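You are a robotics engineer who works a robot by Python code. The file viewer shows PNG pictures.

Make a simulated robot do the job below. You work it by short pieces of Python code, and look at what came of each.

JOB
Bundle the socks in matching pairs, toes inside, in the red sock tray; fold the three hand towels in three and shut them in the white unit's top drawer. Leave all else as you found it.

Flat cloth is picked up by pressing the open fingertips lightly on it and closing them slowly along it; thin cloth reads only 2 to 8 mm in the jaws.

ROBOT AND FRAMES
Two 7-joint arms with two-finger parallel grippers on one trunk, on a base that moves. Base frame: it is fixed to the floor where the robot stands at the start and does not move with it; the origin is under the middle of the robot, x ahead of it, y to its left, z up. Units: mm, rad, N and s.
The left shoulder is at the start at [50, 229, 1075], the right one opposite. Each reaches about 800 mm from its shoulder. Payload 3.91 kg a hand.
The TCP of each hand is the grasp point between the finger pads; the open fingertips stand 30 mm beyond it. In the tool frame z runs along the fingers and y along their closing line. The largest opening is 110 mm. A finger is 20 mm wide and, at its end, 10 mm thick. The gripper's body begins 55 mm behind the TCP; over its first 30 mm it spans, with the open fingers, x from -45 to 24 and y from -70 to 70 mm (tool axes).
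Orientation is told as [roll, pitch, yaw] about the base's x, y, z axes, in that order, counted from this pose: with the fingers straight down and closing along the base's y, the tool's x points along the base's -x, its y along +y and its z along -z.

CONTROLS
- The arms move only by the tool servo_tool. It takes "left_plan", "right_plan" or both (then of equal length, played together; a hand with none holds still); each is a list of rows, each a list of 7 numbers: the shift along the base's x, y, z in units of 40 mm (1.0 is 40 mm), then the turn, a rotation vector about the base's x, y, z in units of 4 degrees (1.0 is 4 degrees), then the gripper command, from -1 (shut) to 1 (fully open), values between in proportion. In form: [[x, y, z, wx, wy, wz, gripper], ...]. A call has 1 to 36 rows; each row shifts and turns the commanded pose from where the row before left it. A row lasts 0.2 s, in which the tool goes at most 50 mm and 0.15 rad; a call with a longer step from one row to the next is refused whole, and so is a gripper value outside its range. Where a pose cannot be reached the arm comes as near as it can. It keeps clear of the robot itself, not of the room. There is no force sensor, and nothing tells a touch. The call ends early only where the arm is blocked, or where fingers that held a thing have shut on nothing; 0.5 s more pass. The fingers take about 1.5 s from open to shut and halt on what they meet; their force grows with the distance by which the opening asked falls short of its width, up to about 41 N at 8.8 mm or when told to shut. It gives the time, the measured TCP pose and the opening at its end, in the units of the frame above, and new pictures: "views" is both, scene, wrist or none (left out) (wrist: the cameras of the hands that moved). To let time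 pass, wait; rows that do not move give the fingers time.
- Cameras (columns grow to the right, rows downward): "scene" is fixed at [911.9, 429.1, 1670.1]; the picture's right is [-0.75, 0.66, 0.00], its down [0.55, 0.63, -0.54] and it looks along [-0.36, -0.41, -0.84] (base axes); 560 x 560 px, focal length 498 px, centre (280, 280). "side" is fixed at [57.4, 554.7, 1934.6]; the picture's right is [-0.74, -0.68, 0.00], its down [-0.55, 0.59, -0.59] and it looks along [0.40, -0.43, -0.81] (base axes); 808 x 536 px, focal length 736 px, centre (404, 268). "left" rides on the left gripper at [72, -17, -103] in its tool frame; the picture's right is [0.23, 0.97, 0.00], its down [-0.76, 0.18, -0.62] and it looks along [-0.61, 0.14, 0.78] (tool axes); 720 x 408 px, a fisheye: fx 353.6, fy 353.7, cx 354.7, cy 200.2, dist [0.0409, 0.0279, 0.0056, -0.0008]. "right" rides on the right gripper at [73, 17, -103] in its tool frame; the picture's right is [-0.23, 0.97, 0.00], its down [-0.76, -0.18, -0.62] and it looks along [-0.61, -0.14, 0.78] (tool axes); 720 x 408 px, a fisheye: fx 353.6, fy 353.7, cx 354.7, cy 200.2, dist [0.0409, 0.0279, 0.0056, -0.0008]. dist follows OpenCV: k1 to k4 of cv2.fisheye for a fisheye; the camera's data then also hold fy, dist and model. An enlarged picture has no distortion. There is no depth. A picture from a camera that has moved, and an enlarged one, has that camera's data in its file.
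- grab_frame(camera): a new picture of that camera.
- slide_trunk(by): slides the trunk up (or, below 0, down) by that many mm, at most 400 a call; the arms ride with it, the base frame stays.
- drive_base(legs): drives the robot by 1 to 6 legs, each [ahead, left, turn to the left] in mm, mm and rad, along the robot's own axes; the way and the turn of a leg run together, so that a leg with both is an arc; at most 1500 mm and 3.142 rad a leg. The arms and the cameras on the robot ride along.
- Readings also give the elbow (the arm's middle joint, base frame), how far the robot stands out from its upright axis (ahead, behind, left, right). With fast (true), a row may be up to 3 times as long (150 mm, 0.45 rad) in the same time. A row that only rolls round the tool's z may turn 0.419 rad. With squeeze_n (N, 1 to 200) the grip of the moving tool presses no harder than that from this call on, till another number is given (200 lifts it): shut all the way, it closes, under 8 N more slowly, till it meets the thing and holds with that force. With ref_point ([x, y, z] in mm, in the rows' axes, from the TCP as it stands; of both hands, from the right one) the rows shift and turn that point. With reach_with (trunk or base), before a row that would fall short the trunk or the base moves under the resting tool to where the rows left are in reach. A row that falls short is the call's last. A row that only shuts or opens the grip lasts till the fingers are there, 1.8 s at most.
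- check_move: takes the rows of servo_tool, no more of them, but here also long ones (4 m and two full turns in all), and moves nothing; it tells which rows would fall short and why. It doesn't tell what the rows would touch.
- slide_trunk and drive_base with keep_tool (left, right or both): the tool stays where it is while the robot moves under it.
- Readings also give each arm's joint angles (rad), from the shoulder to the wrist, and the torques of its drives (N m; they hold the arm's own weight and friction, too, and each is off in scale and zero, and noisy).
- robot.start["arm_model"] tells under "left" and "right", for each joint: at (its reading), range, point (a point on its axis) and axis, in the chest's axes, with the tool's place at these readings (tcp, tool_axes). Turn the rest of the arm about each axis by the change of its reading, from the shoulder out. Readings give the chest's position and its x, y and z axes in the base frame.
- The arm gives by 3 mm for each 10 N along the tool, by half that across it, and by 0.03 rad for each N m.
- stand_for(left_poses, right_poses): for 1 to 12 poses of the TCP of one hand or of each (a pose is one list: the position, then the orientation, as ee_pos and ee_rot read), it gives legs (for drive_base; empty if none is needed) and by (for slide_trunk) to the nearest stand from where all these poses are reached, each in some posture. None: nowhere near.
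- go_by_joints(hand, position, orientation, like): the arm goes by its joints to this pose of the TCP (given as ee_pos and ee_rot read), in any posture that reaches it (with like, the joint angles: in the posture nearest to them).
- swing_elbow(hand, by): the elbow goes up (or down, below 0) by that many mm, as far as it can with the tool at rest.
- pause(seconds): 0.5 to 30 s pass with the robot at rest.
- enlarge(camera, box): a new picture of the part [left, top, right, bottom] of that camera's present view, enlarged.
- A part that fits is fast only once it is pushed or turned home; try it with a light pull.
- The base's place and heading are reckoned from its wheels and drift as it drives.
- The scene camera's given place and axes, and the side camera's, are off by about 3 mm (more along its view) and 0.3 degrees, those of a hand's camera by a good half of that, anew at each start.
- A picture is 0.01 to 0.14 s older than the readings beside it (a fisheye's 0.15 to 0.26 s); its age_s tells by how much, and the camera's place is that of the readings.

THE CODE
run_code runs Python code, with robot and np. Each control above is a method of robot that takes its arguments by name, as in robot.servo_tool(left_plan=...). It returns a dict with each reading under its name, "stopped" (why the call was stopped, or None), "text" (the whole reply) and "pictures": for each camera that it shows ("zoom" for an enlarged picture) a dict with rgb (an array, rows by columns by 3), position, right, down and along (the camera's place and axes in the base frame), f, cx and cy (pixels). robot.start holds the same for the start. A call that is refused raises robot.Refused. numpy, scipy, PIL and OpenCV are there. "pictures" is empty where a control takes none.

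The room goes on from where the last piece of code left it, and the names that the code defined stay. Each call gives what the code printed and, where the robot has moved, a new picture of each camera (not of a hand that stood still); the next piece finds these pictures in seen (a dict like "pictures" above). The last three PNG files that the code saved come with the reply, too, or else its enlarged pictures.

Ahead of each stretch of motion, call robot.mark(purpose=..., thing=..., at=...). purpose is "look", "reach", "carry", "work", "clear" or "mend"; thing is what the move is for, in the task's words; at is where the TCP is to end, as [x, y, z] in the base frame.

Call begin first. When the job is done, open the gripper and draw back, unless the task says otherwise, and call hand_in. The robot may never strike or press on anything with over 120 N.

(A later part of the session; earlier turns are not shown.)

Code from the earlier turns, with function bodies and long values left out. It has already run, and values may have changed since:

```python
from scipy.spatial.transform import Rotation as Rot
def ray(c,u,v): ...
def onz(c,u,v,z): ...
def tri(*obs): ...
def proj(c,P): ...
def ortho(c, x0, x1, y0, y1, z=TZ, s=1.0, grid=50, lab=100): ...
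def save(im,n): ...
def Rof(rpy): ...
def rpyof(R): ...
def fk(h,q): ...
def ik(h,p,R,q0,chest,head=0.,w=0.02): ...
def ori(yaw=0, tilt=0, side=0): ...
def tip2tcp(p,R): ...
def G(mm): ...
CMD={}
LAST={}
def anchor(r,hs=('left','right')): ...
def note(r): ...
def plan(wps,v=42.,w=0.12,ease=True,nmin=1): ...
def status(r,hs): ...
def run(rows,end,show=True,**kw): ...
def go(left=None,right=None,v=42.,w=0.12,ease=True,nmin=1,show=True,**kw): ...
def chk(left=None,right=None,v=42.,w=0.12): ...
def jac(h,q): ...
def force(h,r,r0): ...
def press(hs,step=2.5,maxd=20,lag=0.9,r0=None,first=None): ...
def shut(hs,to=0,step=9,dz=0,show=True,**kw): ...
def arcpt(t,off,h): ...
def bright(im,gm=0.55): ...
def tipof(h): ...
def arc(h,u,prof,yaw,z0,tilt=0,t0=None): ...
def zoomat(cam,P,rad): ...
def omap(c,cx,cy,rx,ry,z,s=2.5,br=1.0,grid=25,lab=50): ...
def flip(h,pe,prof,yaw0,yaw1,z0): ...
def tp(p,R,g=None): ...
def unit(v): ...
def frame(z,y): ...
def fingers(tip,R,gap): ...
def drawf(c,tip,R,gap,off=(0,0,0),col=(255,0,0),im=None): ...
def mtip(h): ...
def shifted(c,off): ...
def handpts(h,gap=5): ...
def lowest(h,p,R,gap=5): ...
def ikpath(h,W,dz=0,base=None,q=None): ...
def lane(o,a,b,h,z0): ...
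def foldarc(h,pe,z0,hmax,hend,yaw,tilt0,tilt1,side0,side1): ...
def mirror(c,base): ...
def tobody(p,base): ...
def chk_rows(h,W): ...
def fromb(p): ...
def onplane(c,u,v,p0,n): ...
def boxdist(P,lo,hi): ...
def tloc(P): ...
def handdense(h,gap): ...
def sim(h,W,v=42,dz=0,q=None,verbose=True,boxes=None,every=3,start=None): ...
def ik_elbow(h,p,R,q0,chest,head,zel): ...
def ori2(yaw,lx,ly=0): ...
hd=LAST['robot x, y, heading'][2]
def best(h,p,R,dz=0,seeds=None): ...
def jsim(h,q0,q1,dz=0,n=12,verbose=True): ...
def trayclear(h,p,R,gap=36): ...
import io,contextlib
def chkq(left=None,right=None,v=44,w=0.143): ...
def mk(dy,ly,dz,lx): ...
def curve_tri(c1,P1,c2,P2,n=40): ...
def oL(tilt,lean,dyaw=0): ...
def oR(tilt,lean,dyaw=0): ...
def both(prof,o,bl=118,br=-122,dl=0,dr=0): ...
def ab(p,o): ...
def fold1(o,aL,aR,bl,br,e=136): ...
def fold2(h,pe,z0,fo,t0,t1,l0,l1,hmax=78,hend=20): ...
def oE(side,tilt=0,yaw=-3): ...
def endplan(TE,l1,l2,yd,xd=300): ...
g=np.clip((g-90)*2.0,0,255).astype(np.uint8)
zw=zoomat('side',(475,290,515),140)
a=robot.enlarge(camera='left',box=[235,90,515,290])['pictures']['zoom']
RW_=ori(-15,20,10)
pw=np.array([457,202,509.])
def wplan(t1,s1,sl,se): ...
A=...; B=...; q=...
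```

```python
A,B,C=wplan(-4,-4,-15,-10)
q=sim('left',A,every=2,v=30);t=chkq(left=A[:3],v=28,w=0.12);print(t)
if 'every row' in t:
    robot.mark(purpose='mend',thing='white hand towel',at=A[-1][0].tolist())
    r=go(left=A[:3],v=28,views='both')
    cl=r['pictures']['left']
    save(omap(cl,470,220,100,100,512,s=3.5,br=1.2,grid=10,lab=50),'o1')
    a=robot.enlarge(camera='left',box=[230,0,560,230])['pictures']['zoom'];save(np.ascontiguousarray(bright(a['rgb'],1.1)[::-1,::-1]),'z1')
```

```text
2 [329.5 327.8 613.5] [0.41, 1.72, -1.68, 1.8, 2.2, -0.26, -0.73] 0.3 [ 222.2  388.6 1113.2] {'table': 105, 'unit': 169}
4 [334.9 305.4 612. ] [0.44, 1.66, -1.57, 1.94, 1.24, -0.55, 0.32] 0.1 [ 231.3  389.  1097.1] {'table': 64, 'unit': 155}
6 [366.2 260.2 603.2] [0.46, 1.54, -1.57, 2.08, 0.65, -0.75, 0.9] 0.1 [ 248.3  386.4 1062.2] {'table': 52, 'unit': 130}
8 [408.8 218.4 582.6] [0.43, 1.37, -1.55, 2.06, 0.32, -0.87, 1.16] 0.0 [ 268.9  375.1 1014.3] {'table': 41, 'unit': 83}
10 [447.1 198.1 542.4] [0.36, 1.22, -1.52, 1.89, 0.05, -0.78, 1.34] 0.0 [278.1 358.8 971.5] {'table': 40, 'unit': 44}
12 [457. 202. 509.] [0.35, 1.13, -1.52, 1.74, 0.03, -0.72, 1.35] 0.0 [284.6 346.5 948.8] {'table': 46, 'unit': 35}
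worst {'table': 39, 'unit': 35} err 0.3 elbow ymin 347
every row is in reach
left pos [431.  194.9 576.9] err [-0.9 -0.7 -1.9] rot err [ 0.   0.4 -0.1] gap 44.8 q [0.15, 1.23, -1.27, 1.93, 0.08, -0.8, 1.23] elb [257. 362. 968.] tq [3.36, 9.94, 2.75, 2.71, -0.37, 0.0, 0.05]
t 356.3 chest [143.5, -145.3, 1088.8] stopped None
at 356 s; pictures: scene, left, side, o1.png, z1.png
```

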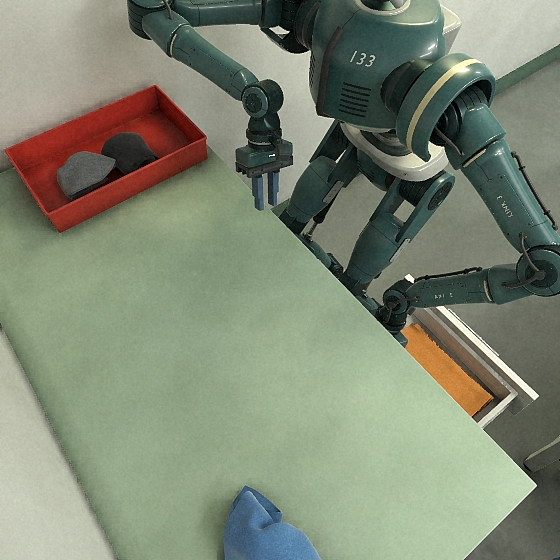

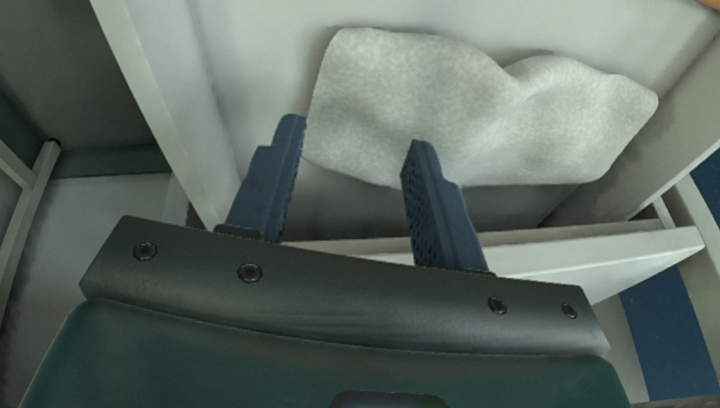

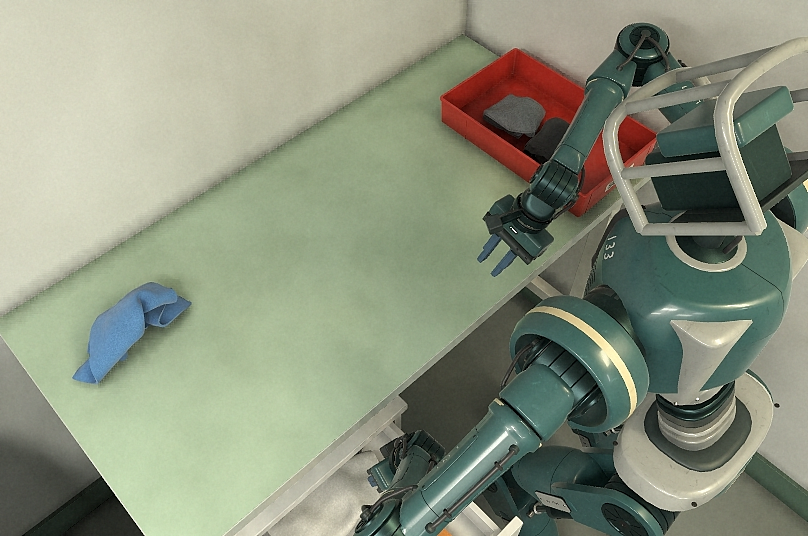

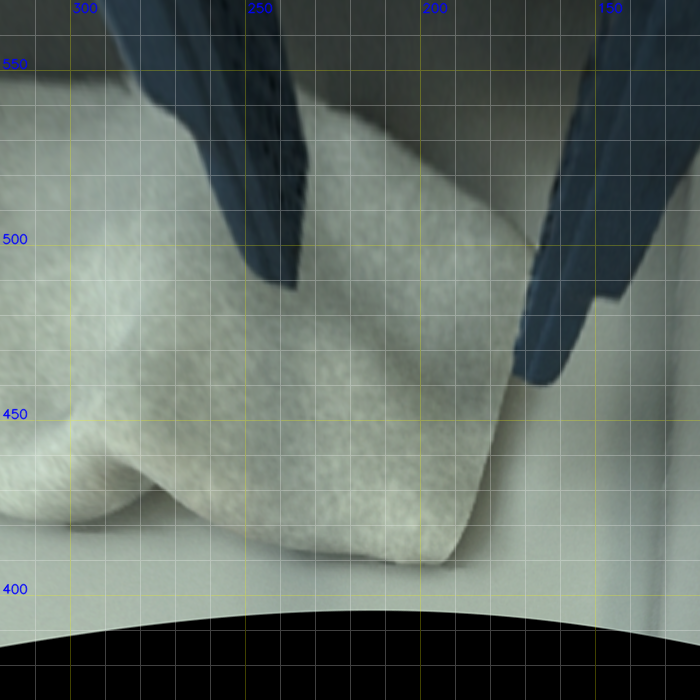

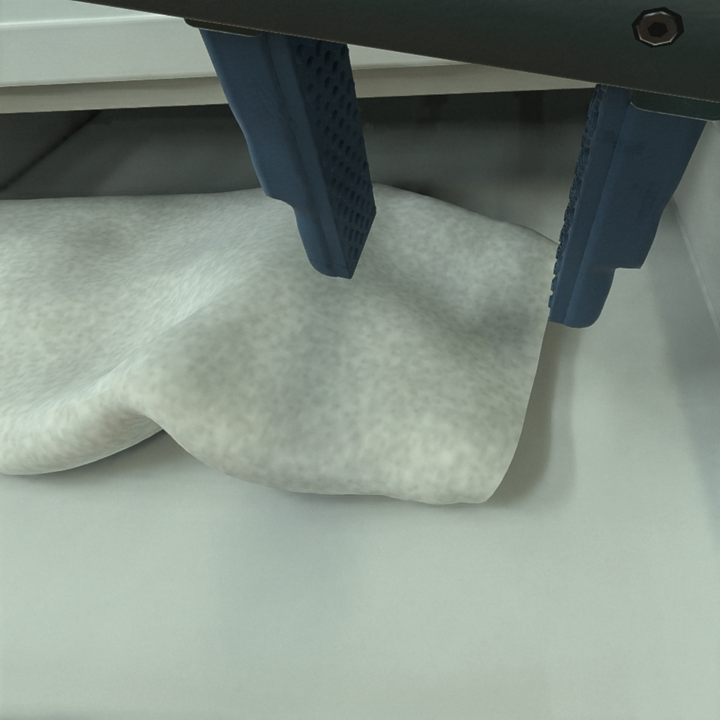

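```python
pw=np.array([458,195.5,511.])
robot.mark(purpose='mend',thing='white hand towel',at=tip2tcp(pw,RW_).tolist())
r=go(left=[tp(pw+[-3,-2,14],RW_,G(46)),tp(pw,RW_,G(46))],v=[14,6],views='wrist')
save(r['pictures']['left']['rgb'],'z3');print(mtip('left')[0])
```

```text
left pos [446.8 193.2 537.4] err [-0.1  0.1 -1.4] rot err [-0.3  0.1 -0.2] gap 44.8 q [0.16, 1.11, -1.27, 1.75, 0.07, -0.73, 1.2] elb [262. 345. 936.] tq [4.36, 8.51, 2.79, 2.1, -0.17, 0.03, 0.01]
t 357.8 chest [143.4, -145.3, 1088.8] stopped None
[457.9 195.4 509.6]
at 358 s; pictures: scene, left, side, z3.png
```

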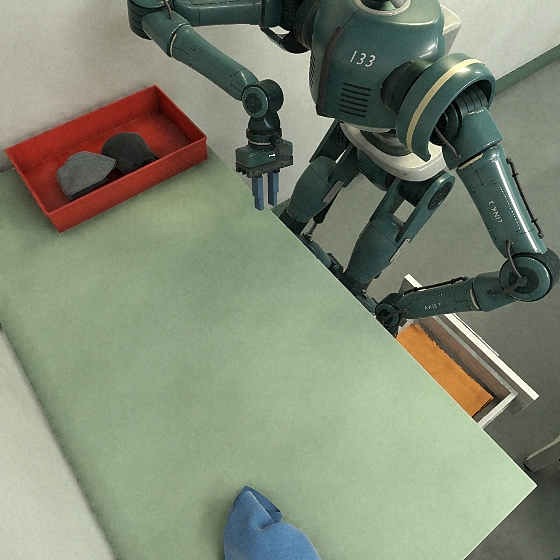

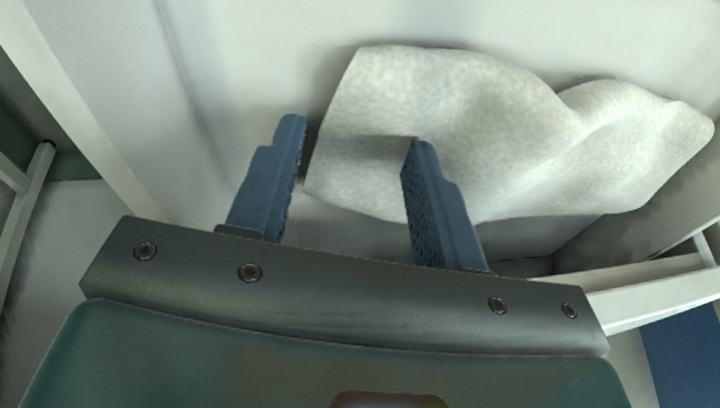

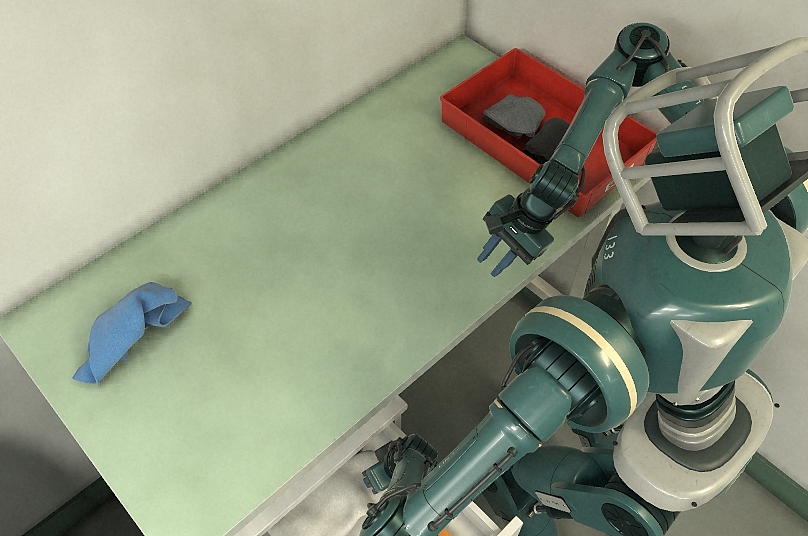

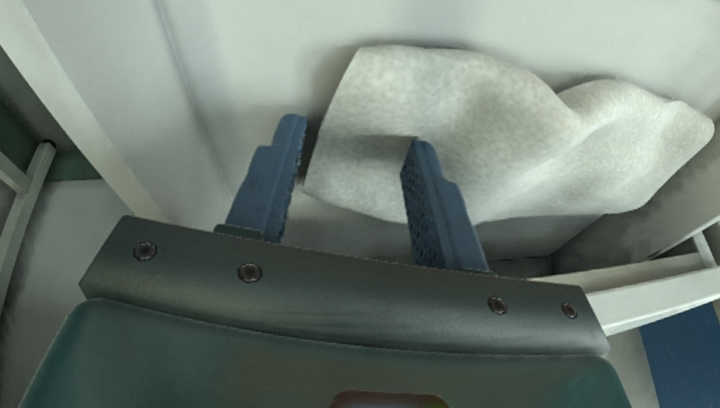

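```python
aL=CMD['left'][0].copy();dL=np.array([0.26,0.966,0])
r=go(left=[(aL+[0,0,-4.5],None,G(45)),(aL+dL*2.4+[0,0,-5],None,G(39)),(aL+dL*14+[0,0,-6],None,G(4)),(None,None,G(0))],v=2.4,ease=False,views='wrist')
a=robot.enlarge(camera='left',box=[230,10,490,230])['pictures']['zoom'];save(bright(a['rgb'],1.1),'z1');print(mtip('left')[0])
```

```text
left pos [450.1 207.3 532. ] err [-0.4  0.7 -0.8] rot err [ 0.  -0.  -0.1] gap 4.2 q [0.16, 1.11, -1.26, 1.7, 0.08, -0.69, 1.19] elb [262. 346. 937.] tq [3.48, 8.26, 2.07, 1.92, -0.13, 0.08, -0.01]
t 360.4 chest [143.4, -145.4, 1088.8] stopped None
[461.2 209.7 504.2]
at 361 s; pictures: scene, left, side, z1.png
```

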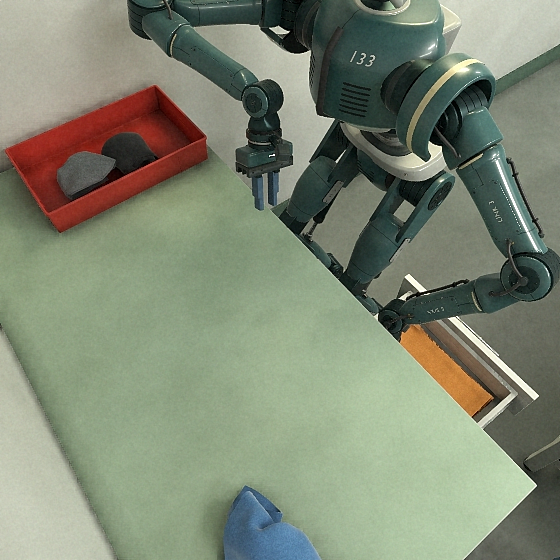

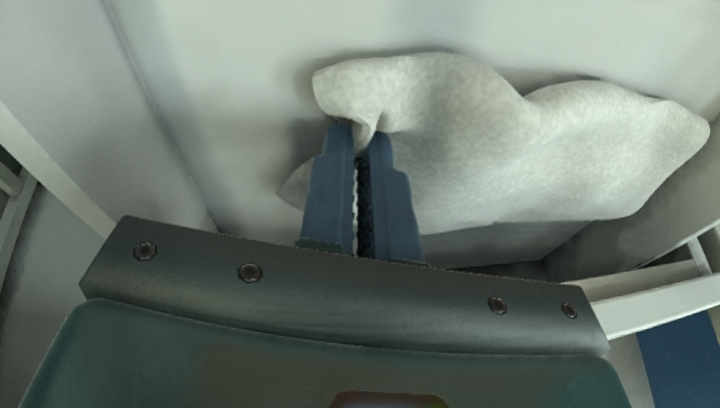

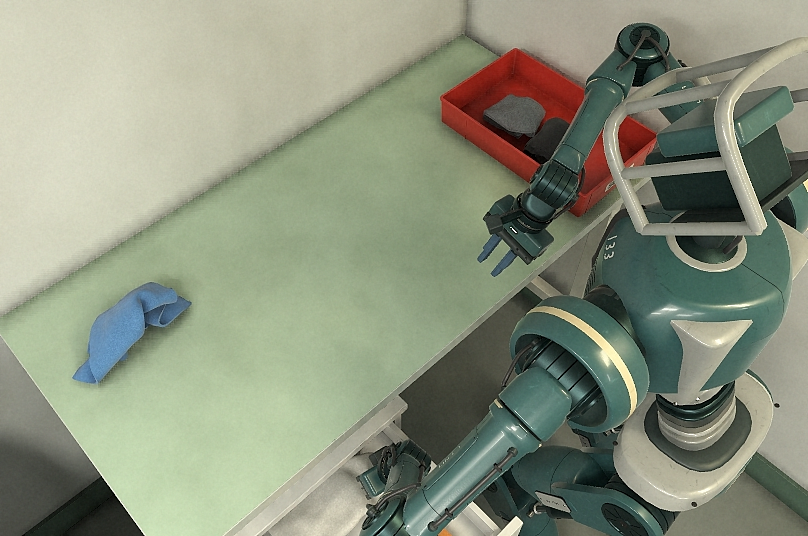

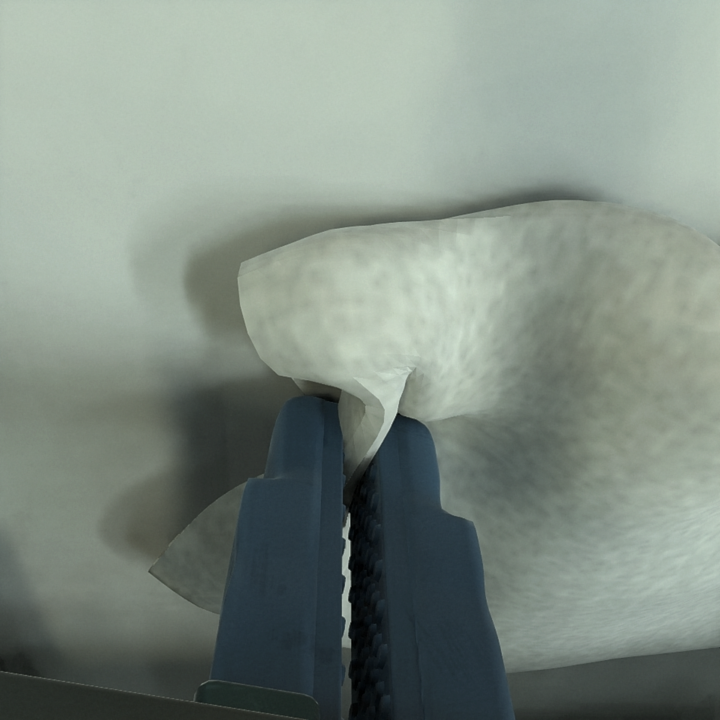

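```python
pw=np.array([457,193,499.])
robot.mark(purpose='mend',thing='white hand towel',at=tip2tcp(pw,RW_).tolist())
r=go(left=[tp(pw+[1,4,7],RW_,G(44)),tp(pw+[0,0,5],RW_,G(48)),tp(pw,RW_,G(48))],v=[2.4,4,3],ease=False,views='wrist')
a=robot.enlarge(camera='left',box=[230,10,490,230])['pictures']['zoom'];save(bright(a['rgb'],1.1),'z1');print(mtip('left')[0],lowest('left',CMD['left'][0],RW_,48))
```

```text
left pos [445.6 190.8 526.4] err [-0.3  0.2 -0.4] rot err [ 0.1 -0.  -0.1] gap 47.6 q [0.15, 1.07, -1.26, 1.71, 0.05, -0.73, 1.21] elb [261. 340. 927.] tq [3.47, 8.35, 2.37, 2.37, -0.16, 0.1, 0.02]
t 362.6 chest [143.3, -145.5, 1088.9] stopped None
[456.7 193.3 498.6] {'tip': 490, 'body': 558, 'cam': 574, 'wrist': 682}
at 363 s; pictures: scene, left, side, z1.png
```

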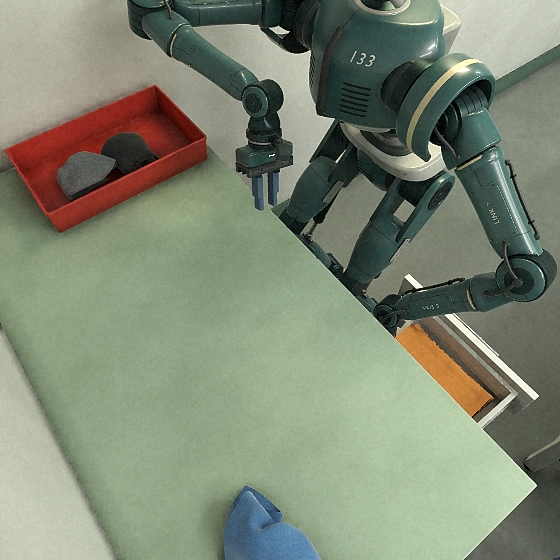

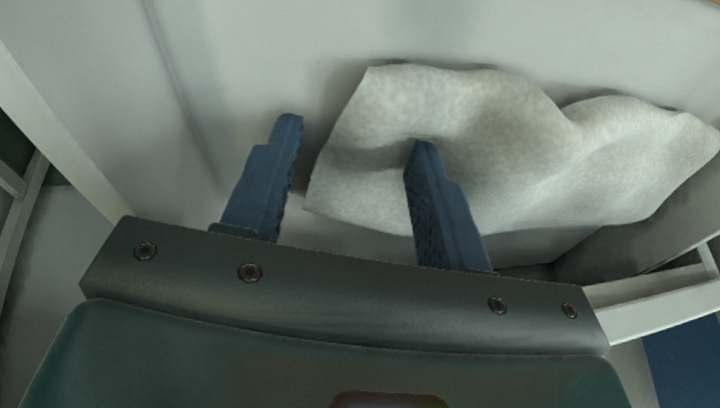

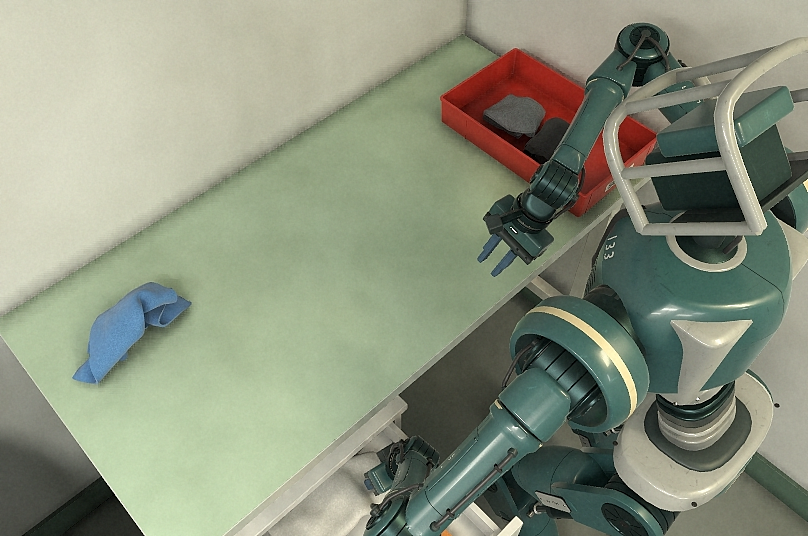

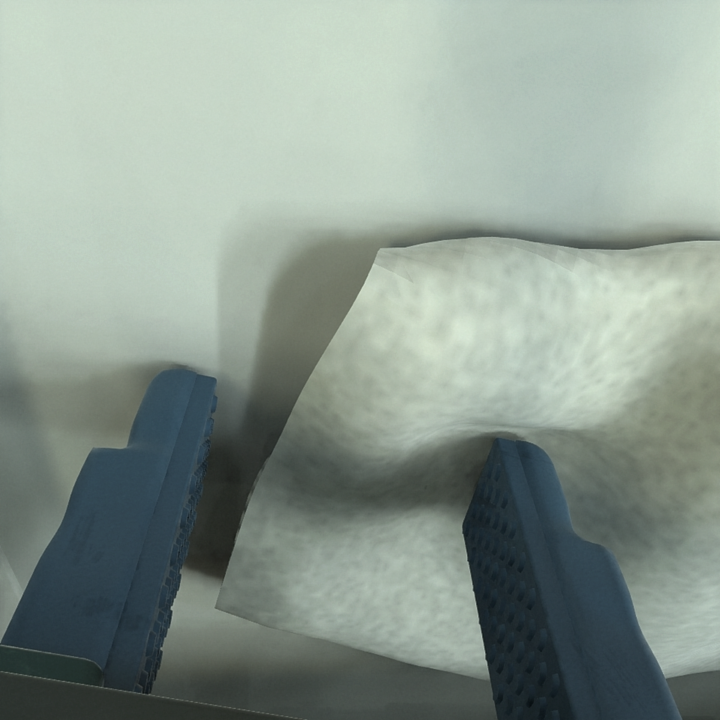

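```python
aL=CMD['left'][0].copy();dL=np.array([0.26,0.966,0])
r=go(left=[(aL+dL*2.4+[0,0,-1.5],None,G(42)),(aL+dL*16+[0,0,-3.5],None,G(4)),(None,None,G(0))],v=2.4,ease=False,views='wrist')
a=robot.enlarge(camera='left',box=[230,10,490,230])['pictures']['zoom'];save(bright(a['rgb'],1.1),'z1');print(mtip('left')[0])
```

```text
left pos [450.  206.1 526.7] err [-0.1  0.1  3.4] rot err [ 0.4 -0.1 -0. ] gap 4.8 q [0.15, 1.09, -1.25, 1.68, 0.07, -0.69, 1.19] elb [261. 343. 932.] tq [2.02, 6.84, 1.13, 0.57, 0.3, 0.49, 0.01]
t 364.5 chest [142.5, -145.9, 1088.5] stopped None
[461.2 208.7 499. ]
at 365 s; pictures: scene, left, side, z1.png
```

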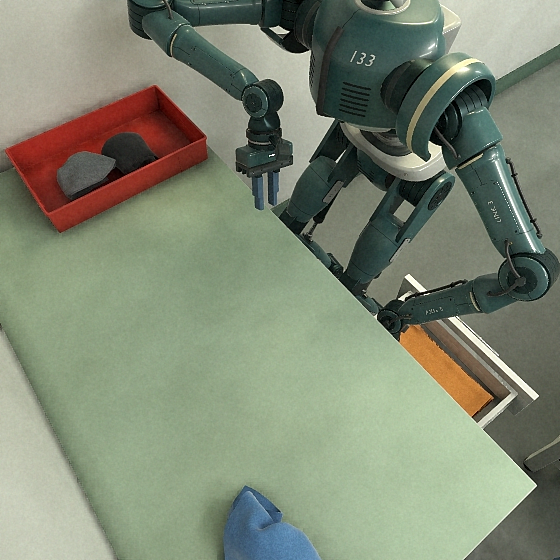

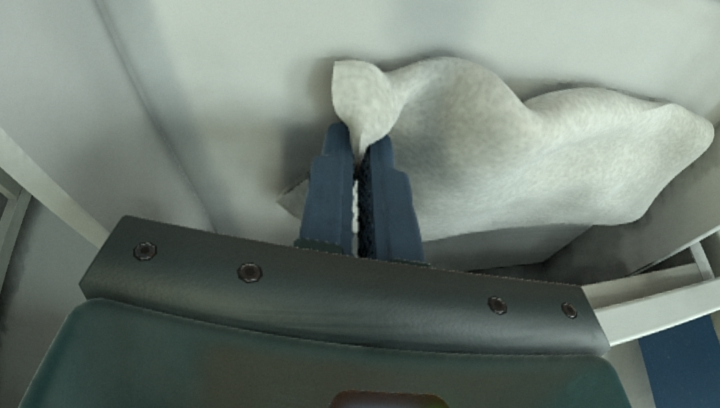

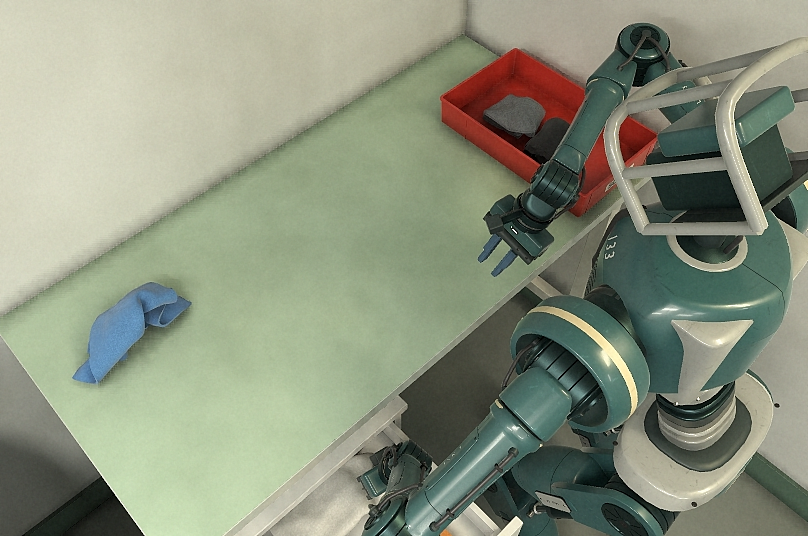

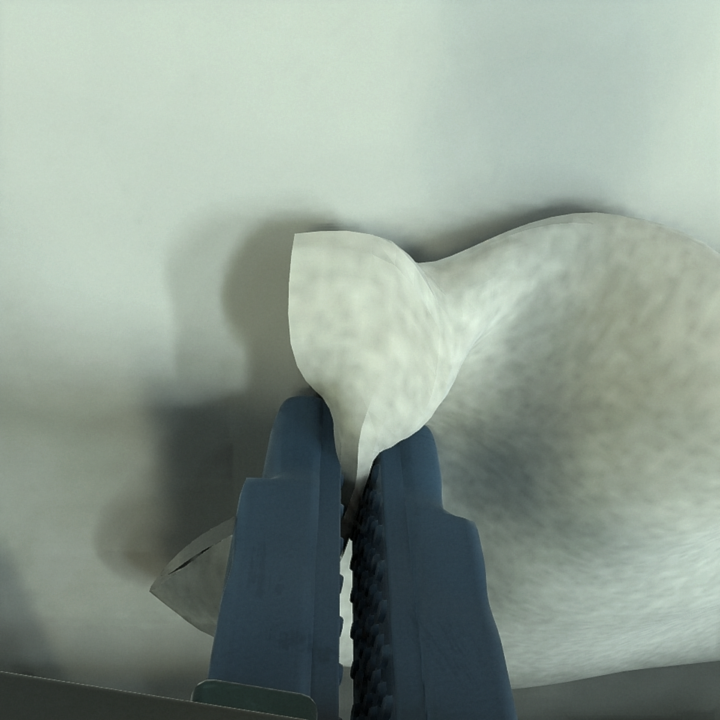

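```python
B=[tp((445,222,565),ori(-10,20,4)),tp((422,228,655),ori(-6,20,-14)),tp((404,225,775),ori(-4,20,-28))]
q=sim('left',B,every=2,v=28);t=chkq(left=B,v=26,w=.12);print(t)
if 'every row' in t:
    robot.mark(purpose='mend',thing='white hand towel',at=B[-1][0].tolist())
    r=go(left=B,v=[20,26,26],views='both')
    z1=zoomat('scene',(405,225,660),170);z2=zoomat('side',(405,225,640),160);save(z1['rgb'],'z1');save(z2['rgb'],'z2')
```

```text
2 [453.2 215.8 530.2] [0.14, 1.22, -1.24, 1.8, 0.13, -0.66, 1.22] 0.0 [256.4 359.8 965. ] {'table': 38, 'unit': 42}
4 [440.6 223.7 581.8] [0.14, 1.42, -1.24, 1.97, 0.24, -0.54, 1.24] 0.0 [ 249.4  379.8 1024. ] {'table': 37, 'unit': 56}
6 [426.6 228.  634.3] [0.11, 1.64, -1.22, 2.05, 0.47, -0.25, 1.12] 0.1 [ 241.   387.6 1091. ] {'table': 36, 'unit': 84}
8 [416.  227.7 688.1] [-0.18, 1.87, -0.99, 2.12, 0.65, 0.03, 1.07] 0.1 [ 258.   376.9 1160.6] {'table': 28, 'unit': 127}
10 [407.7 226.3 742.9] [-0.23, 2.09, -1.0, 2.17, 0.64, 0.3, 1.17] 0.0 [ 274.3  351.8 1221.6] {'table': 30, 'unit': 176}
12 [404. 225. 775.] [-0.24, 2.2, -1.03, 2.19, 0.63, 0.46, 1.22] 0.0 [ 280.1  333.8 1251.1] {'table': 42, 'unit': 206}
worst {'table': 27, 'unit': 36} err 0.2 elbow ymin 334
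every row is in reach
left pos [395.9 239.1 799.2] err [-0.  -0.6 -0.7] rot err [ 0.   0.1 -0.1] gap 4.6 q [-0.4, 2.26, -0.96, 2.19, 0.85, 0.53, 1.03] elb [ 312.  322. 1256.] tq [4.49, 9.49, 1.09, -0.8, 0.0, 0.61, 0.03]
t 371.5 chest [143.5, -145.3, 1089.8] stopped None
at 372 s; pictures: scene, left, side, z1.png, z2.png
```

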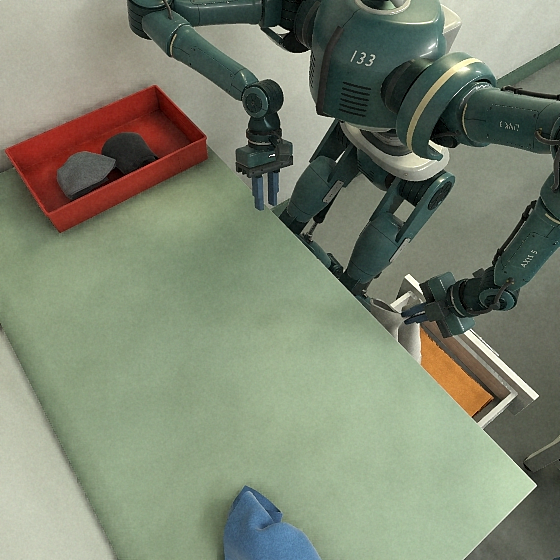

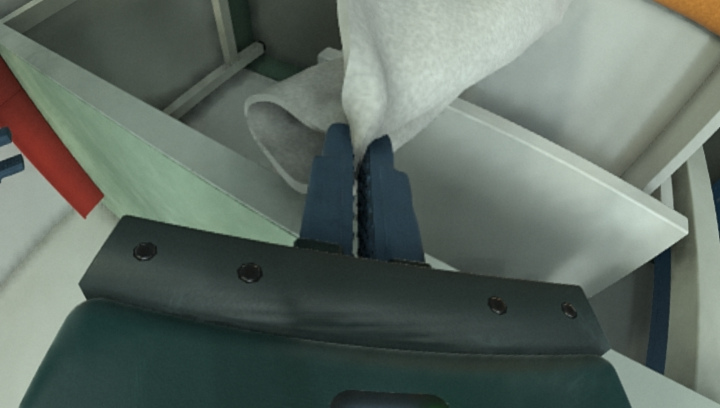

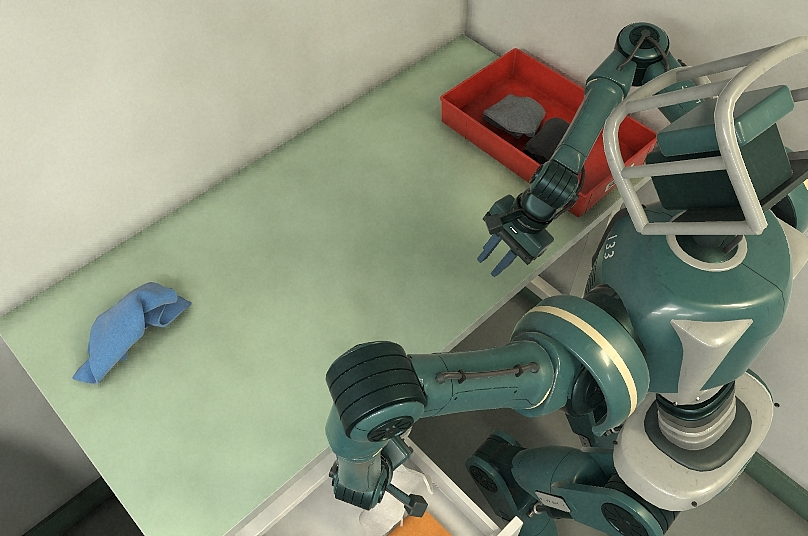

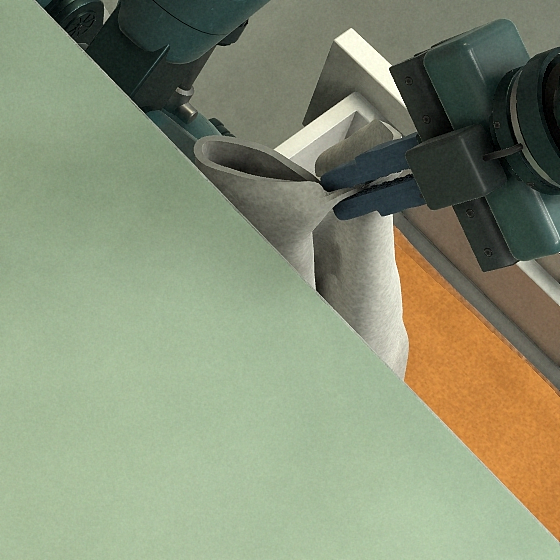

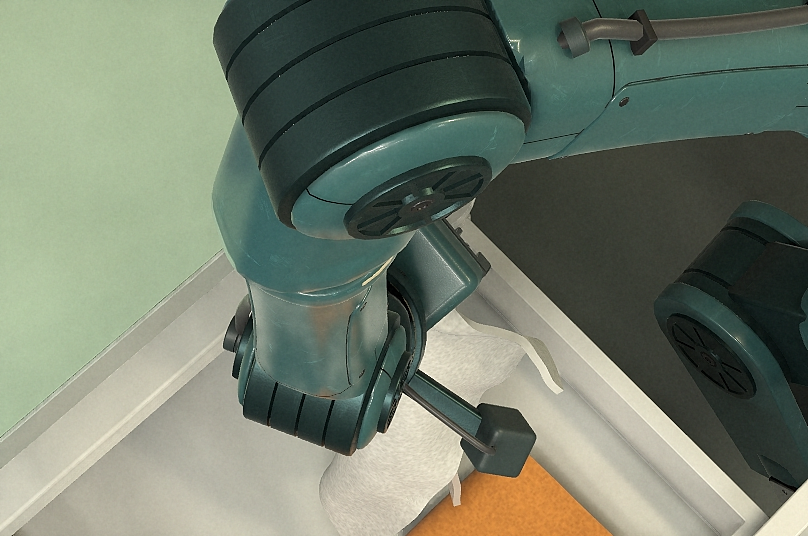

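```python
def trial(W,h='left',v=34,show=True,tag=''):
    buf=io.StringIO()
    with contextlib.redirect_stdout(buf): q=sim(h,W,verbose=False,v=v)
    t=chkq(**{h:W},v=v,w=0.12)
    if show: print(tag,np.round(q,1).tolist(),buf.getvalue().strip(),'|',t[:150])
    return q,t
H=tp((660,-100,1085),ori(-4,20,-25))
for x1,y1,l1 in ((400,230,-35),(395,290,-20),(400,200,-50),(370,330,-10),(340,260,-30)):
    for x2,y2,l2 in ((480,170,-40),(520,250,-15),(470,290,-5)):
        W=[tp((x1,y1,900),ori(-4,20,l1)),tp(((x1+x2)/2-20,(y1+y2)/2+10,1030),ori(-4,20,(l1+l2)/2)),tp((x2+20,y2,1085),ori(-4,20,l2)),H]
        trial(W,tag=str((x1,y1,l1,x2,y2,l2)))
```

```text
(400, 230, -35, 480, 170, -40) [-0.5, 2.5, 0.6, 1.8, -0.0, 0.6, 3.0] worst {'table': 50, 'unit': 221} err 48.6 elbow ymin 235 | left hand would fall short: row 18, 19, 20, 21, 22 (row 18: joint 2, 7 at its end (1 is at the shoulder); short by 23.0 mm and 0.017 rad; another post
(400, 230, -35, 520, 250, -15) [-0.5, 2.5, 0.6, 1.8, -0.0, 0.6, 3.0] worst {'table': 50, 'unit': 221} err 48.6 elbow ymin 235 | left hand would fall short: row 19, 20, 21, 22, 23, 24 (row 19: joint 2, 7 at its end (1 is at the shoulder); short by 20.0 mm and 0.0 rad; another po
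(400, 230, -35, 470, 290, -5) [-0.5, 2.5, 0.6, 1.8, -0.0, 0.6, 3.0] worst {'table': 50, 'unit': 220} err 48.6 elbow ymin 235 | left hand would fall short: row 21, 22, 23, 24, 25, 26, 27 (row 21: joint 2, 7 at its end (1 is at the shoulder); short by 13.0 mm and 0.0 rad; anothe
(395, 290, -20, 480, 170, -40) [-0.5, 2.5, 0.6, 1.8, -0.0, 0.6, 3.0] worst {'table': 52, 'unit': 220} err 48.6 elbow ymin 235 | left hand would fall short: row 19, 20, 21, 22, 23 (row 19: joint 2, 7 at its end (1 is at the shoulder); short by 31.0 mm and 0.035 rad; another post
(395, 290, -20, 520, 250, -15) [-0.5, 2.5, 0.6, 1.8, -0.0, 0.6, 3.0] worst {'table': 53, 'unit': 221} err 48.6 elbow ymin 235 | left hand would fall short: row 19, 20, 21, 22, 23, 24 (row 19: joint 2, 7 at its end (1 is at the shoulder); short by 39.0 mm and 0.017 rad; another 
(395, 290, -20, 470, 290, -5) [-0.5, 2.5, 0.6, 1.8, -0.0, 0.6, 3.0] worst {'table': 52, 'unit': 220} err 48.6 elbow ymin 235 | left hand would fall short: row 19, 20, 21, 22, 23, 24, 25 (row 19: joint 2, 7 at its end (1 is at the shoulder); short by 36.0 mm and 0.017 rad; anot
(400, 200, -50, 480, 170, -40) [-0.5, 2.5, 0.6, 1.8, -0.0, 0.6, 3.0] worst {'table': 49, 'unit': 221} err 48.6 elbow ymin 235 | left hand would fall short: row 17, 18, 19, 20, 21 (row 17: joint 2, 7 at its end (1 is at the shoulder); short by 14.0 mm and 0.017 rad; another post
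(400, 200, -50, 520, 250, -15) [-0.5, 2.5, 0.6, 1.8, -0.0, 0.6, 3.0] worst {'table': 49, 'unit': 220} err 48.6 elbow ymin 235 | left hand would fall short: row 20, 21, 22, 23, 24, 25 (row 20: joint 2, 7 at its end (1 is at the shoulder); short by 20.0 mm and 0.0 rad; another po
(400, 200, -50, 470, 290, -5) [-0.5, 2.5, 0.6, 1.8, -0.0, 0.6, 3.0] worst {'table': 49, 'unit': 219} err 48.6 elbow ymin 235 | left hand would fall short: row 22, 23, 24, 25, 26, 27, 28 (row 22: joint 2, 7 at its end (1 is at the shoulder); short by 13.0 mm and 0.0 rad; anothe
(370, 330, -10, 480, 170, -40) [-0.5, 2.5, 0.6, 1.8, -0.0, 0.6, 3.0] worst {'table': 57, 'unit': 221} err 48.6 elbow ymin 235 | left hand would fall short: row 20, 21, 22, 23, 24 (row 20: joint 2, 7 at its end (1 is at the shoulder); short by 31.0 mm and 0.035 rad; another post
(370, 330, -10, 520, 250, -15) [-0.5, 2.5, 0.6, 1.8, -0.0, 0.6, 3.0] worst {'table': 58, 'unit': 220} err 48.6 elbow ymin 235 | left hand would fall short: row 20, 21, 22, 23, 24, 25, 26 (row 20: joint 2, 7 at its end (1 is at the shoulder); short by 22.0 mm and 0.0 rad; anothe
(370, 330, -10, 470, 290, -5) [-0.5, 2.5, 0.6, 1.8, -0.0, 0.6, 3.0] worst {'table': 57, 'unit': 220} err 48.6 elbow ymin 235 | left hand would fall short: row 19, 20, 21, 22, 23, 24, 25, 26 (row 19: joint 2, 7 at its end (1 is at the shoulder); short by 24.0 mm and 0.017 rad; 
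(340, 260, -30, 480, 170, -40) [-0.5, 2.5, 0.6, 1.8, -0.0, 0.6, 3.0] worst {'table': 62, 'unit': 225} err 48.6 elbow ymin 235 | left hand would fall short: row 19, 20, 21, 22, 23 (row 19: joint 2, 7 at its end (1 is at the shoulder); short by 22.0 mm and 0.017 rad; another post
(340, 260, -30, 520, 250, -15) [-0.5, 2.5, 0.6, 1.8, -0.0, 0.6, 3.0] worst {'table': 62, 'unit': 225} err 48.6 elbow ymin 235 | left hand would fall short: row 20, 21, 22, 23, 24, 25 (row 20: joint 2, 7 at its end (1 is at the shoulder); short by 29.0 mm and 0.0 rad; another po
(340, 260, -30, 470, 290, -5) [-0.5, 2.5, 0.6, 1.8, -0.0, 0.6, 3.0] worst {'table': 60, 'unit': 223} err 48.6 elbow ymin 235 | left hand would fall short: row 21, 22, 23, 24, 25, 26, 27 (row 21: joint 2, 7 at its end (1 is at the shoulder); short by 20.0 mm and 0.0 rad; anothe
at 374 s; pictures: scene, side
```

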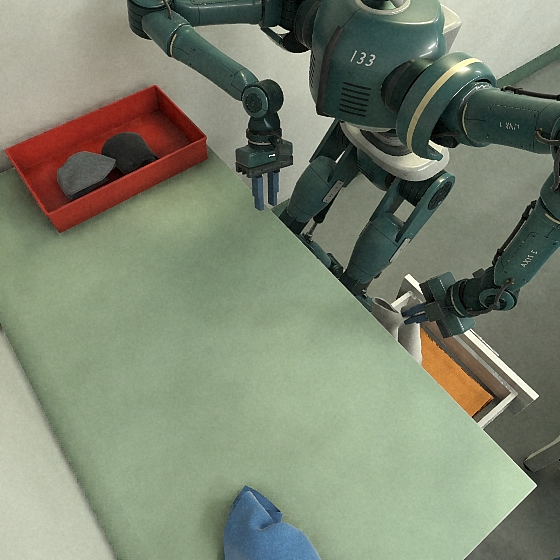

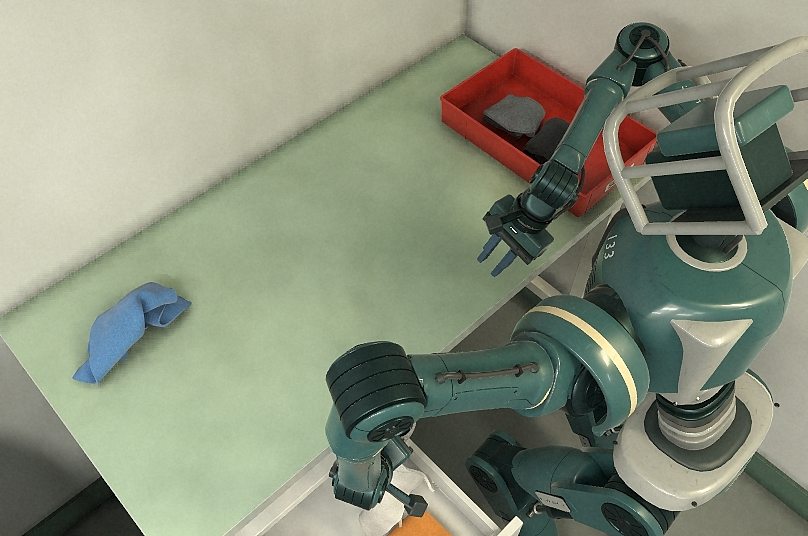

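```python
for (x2,y2,z2,l2) in ((440,250,1080,-25),(520,220,1085,-25),(600,180,1085,-20)):
    W=[tp((398,235,900),ori(-4,20,-30)),tp((405,245,1020),ori(-4,20,-28)),tp((x2,y2,z2),ori(-4,20,l2))]
    q,t=trial(W,tag=str((x2,y2)))
    qH,e1,e2,el=ik('left',H[0],H[1],np.array([1.5,0.6,-1.0,1.6,1.7,-1.7,1.2]),np.array(LAST['chest position']),hd,w=0.005)
    print(np.round(qH,2).tolist(),e1,el);jsim('left',q,qH,n=8)
```

```text
(440, 250) [0.7, 2.5, -0.7, 2.0, -0.3, 1.3, 2.7] worst {'table': 50, 'unit': 221} err 0.1 elbow ymin 264 | every row is in reach
[1.58, 0.6, -0.98, 1.69, 1.56, -1.62, 1.01] 0.0001124825863768974 [ 487.8  219.9 1103. ]
0.0 [ 440.  250. 1080.] [0.28, -0.44, -0.85] elb [  86.  280. 1291.] {'table': 264, 'unit': 481}
0.12 [ 542.  227. 1129.] [0.63, -0.62, -0.47] elb [ 105.  332. 1236.] {'table': 306, 'unit': 517}
0.25 [ 621.  235. 1190.] [0.81, -0.58, -0.05] elb [ 142.  368. 1181.] {'table': 309, 'unit': 517}
0.38 [ 686.  256. 1221.] [0.9, -0.39, 0.19] elb [ 194.  386. 1131.] {'table': 312, 'unit': 517}
0.5 [ 746.  255. 1210.] [0.96, -0.21, 0.17] elb [ 257.  386. 1094.] {'table': 281, 'unit': 498}
0.62 [ 791.  202. 1171.] [0.98, -0.19, -0.05] elb [ 325.  368. 1072.] {'table': 249, 'unit': 461}
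0.75 [ 799.  101. 1129.] [0.89, -0.31, -0.34] elb [ 390.  332. 1067.] {'table': 218, 'unit': 435}
0.88 [ 752.  -14. 1098.] [0.63, -0.46, -0.62] elb [ 446.  282. 1078.] {'table': 218, 'unit': 435}
1.0 [ 660. -100. 1085.] [0.28, -0.44, -0.85] elb [ 488.  220. 1103.] {'table': 241, 'unit': 455}
(520, 220) [0.4, 2.4, -0.5, 1.9, -0.3, 1.2, 2.8] worst {'table': 50, 'unit': 221} err 0.2 elbow ymin 263 | every row is in reach
[1.58, 0.6, -0.98, 1.69, 1.56, -1.62, 1.01] 0.0001124825863768974 [ 487.8  219.9 1103. ]
0.0 [ 520.  220. 1085.] [0.28, -0.44, -0.85] elb [ 161.  292. 1310.] {'table': 268, 'unit': 481}
0.12 [ 601.  212. 1140.] [0.64, -0.62, -0.45] elb [ 159.  340. 1251.] {'table': 315, 'unit': 517}
0.25 [ 663.  239. 1195.] [0.84, -0.54, -0.04] elb [ 177.  372. 1188.] {'table': 317, 'unit': 517}
0.38 [ 714.  274. 1213.] [0.93, -0.32, 0.17] elb [ 215.  387. 1130.] {'table': 306, 'unit': 517}
0.5 [ 764.  274. 1188.] [0.98, -0.15, 0.12] elb [ 268.  384. 1086.] {'table': 269, 'unit': 486}
0.62 [ 802.  215. 1145.] [0.98, -0.16, -0.1] elb [ 330.  365. 1060.] {'table': 235, 'unit': 447}
0.75 [ 803.  106. 1109.] [0.87, -0.31, -0.38] elb [ 393.  329. 1055.] {'table': 206, 'unit': 422}
0.88 [ 753.  -13. 1089.] [0.61, -0.47, -0.64] elb [ 448.  280. 1070.] {'table': 210, 'unit': 426}
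1.0 [ 660. -100. 1085.] [0.28, -0.44, -0.85] elb [ 488.  220. 1103.] {'table': 241, 'unit': 455}
(600, 180) [0.0, 2.5, -0.2, 1.8, -0.2, 1.0, 2.9] worst {'table': 50, 'unit': 222} err 0.2 elbow ymin 264 | every row is in reach
[1.58, 0.6, -0.98, 1.69, 1.56, -1.62, 1.01] 0.0001124825863768974 [ 487.8  219.9 1103. ]
0.0 [ 600.  180. 1085.] [0.3, -0.36, -0.88] elb [ 240.  265. 1337.] {'table': 270, 'unit': 483}
0.12 [ 659.  205. 1153.] [0.69, -0.53, -0.49] elb [ 207.  322. 1283.] {'table': 317, 'unit': 517}
0.25 [ 698.  264. 1206.] [0.9, -0.42, -0.08] elb [ 198.  363. 1216.] {'table': 317, 'unit': 517}
0.38 [ 729.  322. 1208.] [0.98, -0.17, 0.11] elb [ 216.  384. 1148.] {'table': 316, 'unit': 517}
0.5 [ 767.  330. 1166.] [1.0, -0.01, 0.04] elb [ 259.  386. 1090.] {'table': 271, 'unit': 488}
0.62 [ 802.  263. 1114.] [0.98, -0.06, -0.18] elb [ 319.  368. 1053.] {'table': 231, 'unit': 446}
0.75 [ 806.  136. 1082.] [0.86, -0.27, -0.43] elb [ 385.  333. 1044.] {'table': 198, 'unit': 414}
0.88 [ 755.   -2. 1077.] [0.6, -0.46, -0.65] elb [ 445.  282. 1062.] {'table': 202, 'unit': 418}
1.0 [ 660. -100. 1085.] [0.28, -0.44, -0.85] elb [ 488.  220. 1103.] {'table': 241, 'unit': 455}
at 374 s; pictures: scene, side
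```

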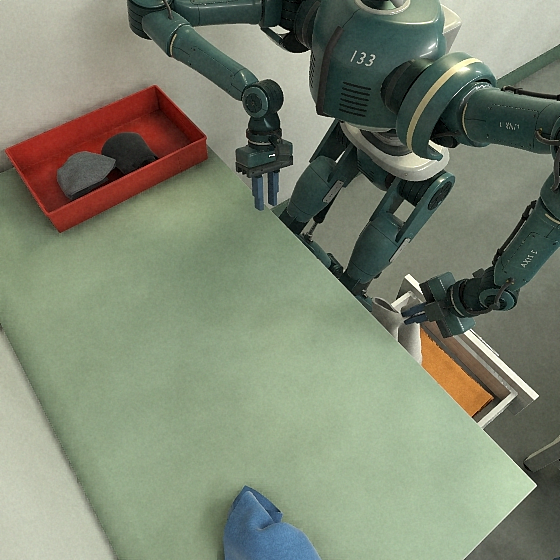

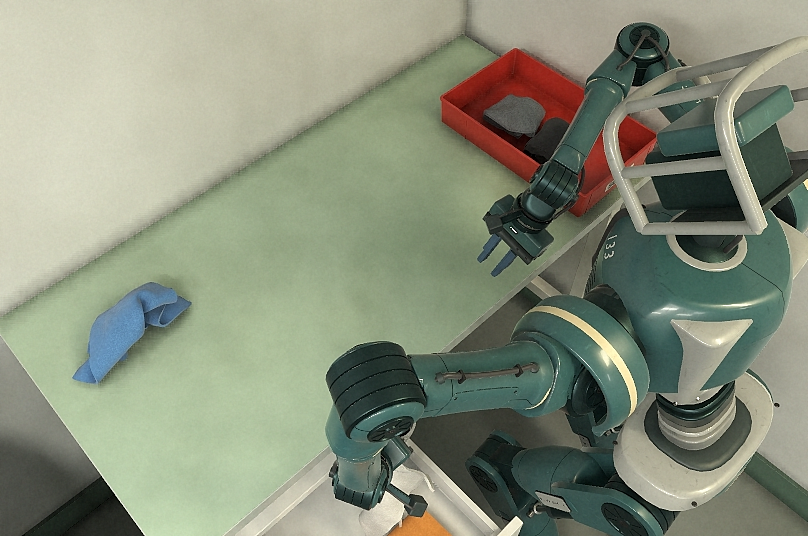

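```python
def selfmotion(h,q,p,R,dzs,sign=None,dz=0):
    ch=np.array(LAST['chest position'])+[0,0,dz];hd=LAST['robot x, y, heading'][2];Rc=Rot.from_euler('z',hd).as_matrix()
    q=np.array(q,float);el=lambda q:Rc@fk(h,q)[2][3]+ch
    z0=el(q)[2];prev=None
    for it in range(400):
        a,b,_=fk(h,q);J=[]
        for i in range(7):
            d=np.zeros(7);d[i]=1e-4;a2,b2,_=fk(h,q+d);J.append(np.r_[(a2-a)/100,Rot.from_matrix(b2@b.T).as_rotvec()]/1e-4)
        n=np.linalg.svd(np.array(J).T)[2][-1]
        if prev is None:
            g=el(q+n*1e-3)-el(q)
            if it==0: print('gradient',np.round(g/np.linalg.norm(g),2))
            n=n*(np.sign(g[2])*np.sign(dzs) if sign is None else -np.sign(g[0])*sign)
        elif n@prev<0: n=-n
        prev=n;q,e1,e2,e=ik(h,p,R,q+n*0.03,ch,hd,w=0.002)
        if abs(e[2]-z0)>=abs(dzs) and np.sign(e[2]-z0)==np.sign(dzs): break
    return q,e
qc=np.array(LAST['left_joint angles'])
for pose in (None,tp((400,275,800),ori(-4,20,-10)),tp((385,300,800),ori(-4,8,-4)),tp((360,270,830),ori(-4,0,-15))):
    if pose is None: q=qc;p,R=CMD['left'][:2]
    else:
        with contextlib.redirect_stdout(io.StringIO()): q=sim('left',[pose],verbose=False,v=20)
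        p,R=pose[:2]
    q2,e=selfmotion('left',q,p,R,-140,sign=1);print(np.round(q,2).tolist(),'->',np.round(q2,2).tolist(),np.round(e))
    W=[tp((395,250,940),ori(-4,12,-22)),tp((440,215,1070),ori(-4,16,-28)),tp((560,80,1088),ori(-4,20,-28)),H]
    q3=sim('left',W,verbose=False,q=q2,start=[p,R,-1],v=30);print('   ',np.round(q3,2).tolist())
```

```text
gradient [-0.9  0.4 -0.1]
[-0.4, 2.26, -0.96, 2.19, 0.85, 0.53, 1.03] -> [1.34, 2.11, -1.95, 2.19, -1.15, 0.75, 2.74] [  91.  364. 1115.]
worst {'table': 51, 'unit': 220} err 48.6 elbow ymin 235
    [-0.52, 2.54, 0.55, 1.8, -0.01, 0.56, 2.97]
gradient [-0.9  0.4 -0.2]
[-0.11, 2.36, -1.13, 2.32, 1.01, 0.22, 0.86] -> [0.59, 2.22, -1.44, 2.32, -1.27, 0.34, 2.97] [ 138.  344. 1234.]
worst {'table': 59, 'unit': 248} err 48.6 elbow ymin 235
    [-0.52, 2.54, 0.55, 1.8, -0.01, 0.56, 2.97]
gradient [-0.8  0.5  0. ]
[-0.4, 2.54, -0.98, 2.29, 0.95, 0.23, 1.11] -> [0.03, 2.33, -1.07, 2.29, -1.05, 0.26, 2.97] [ 233.  314. 1292.]
worst {'table': 74, 'unit': 253} err 48.6 elbow ymin 235
    [-0.52, 2.54, 0.55, 1.8, -0.01, 0.56, 2.97]
gradient [-0.9  0.5 -0.1]
[-0.22, 2.54, -1.01, 2.27, 0.01, 0.48, 2.03] -> [0.56, 2.25, -1.23, 2.27, -1.05, 0.83, 2.97] [ 142.  339. 1245.]
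worst {'table': 100, 'unit': 286} err 48.6 elbow ymin 235
    [-0.52, 2.54, 0.55, 1.8, -0.01, 0.56, 2.97]
at 374 s; pictures: none, as the robot has not moved
```

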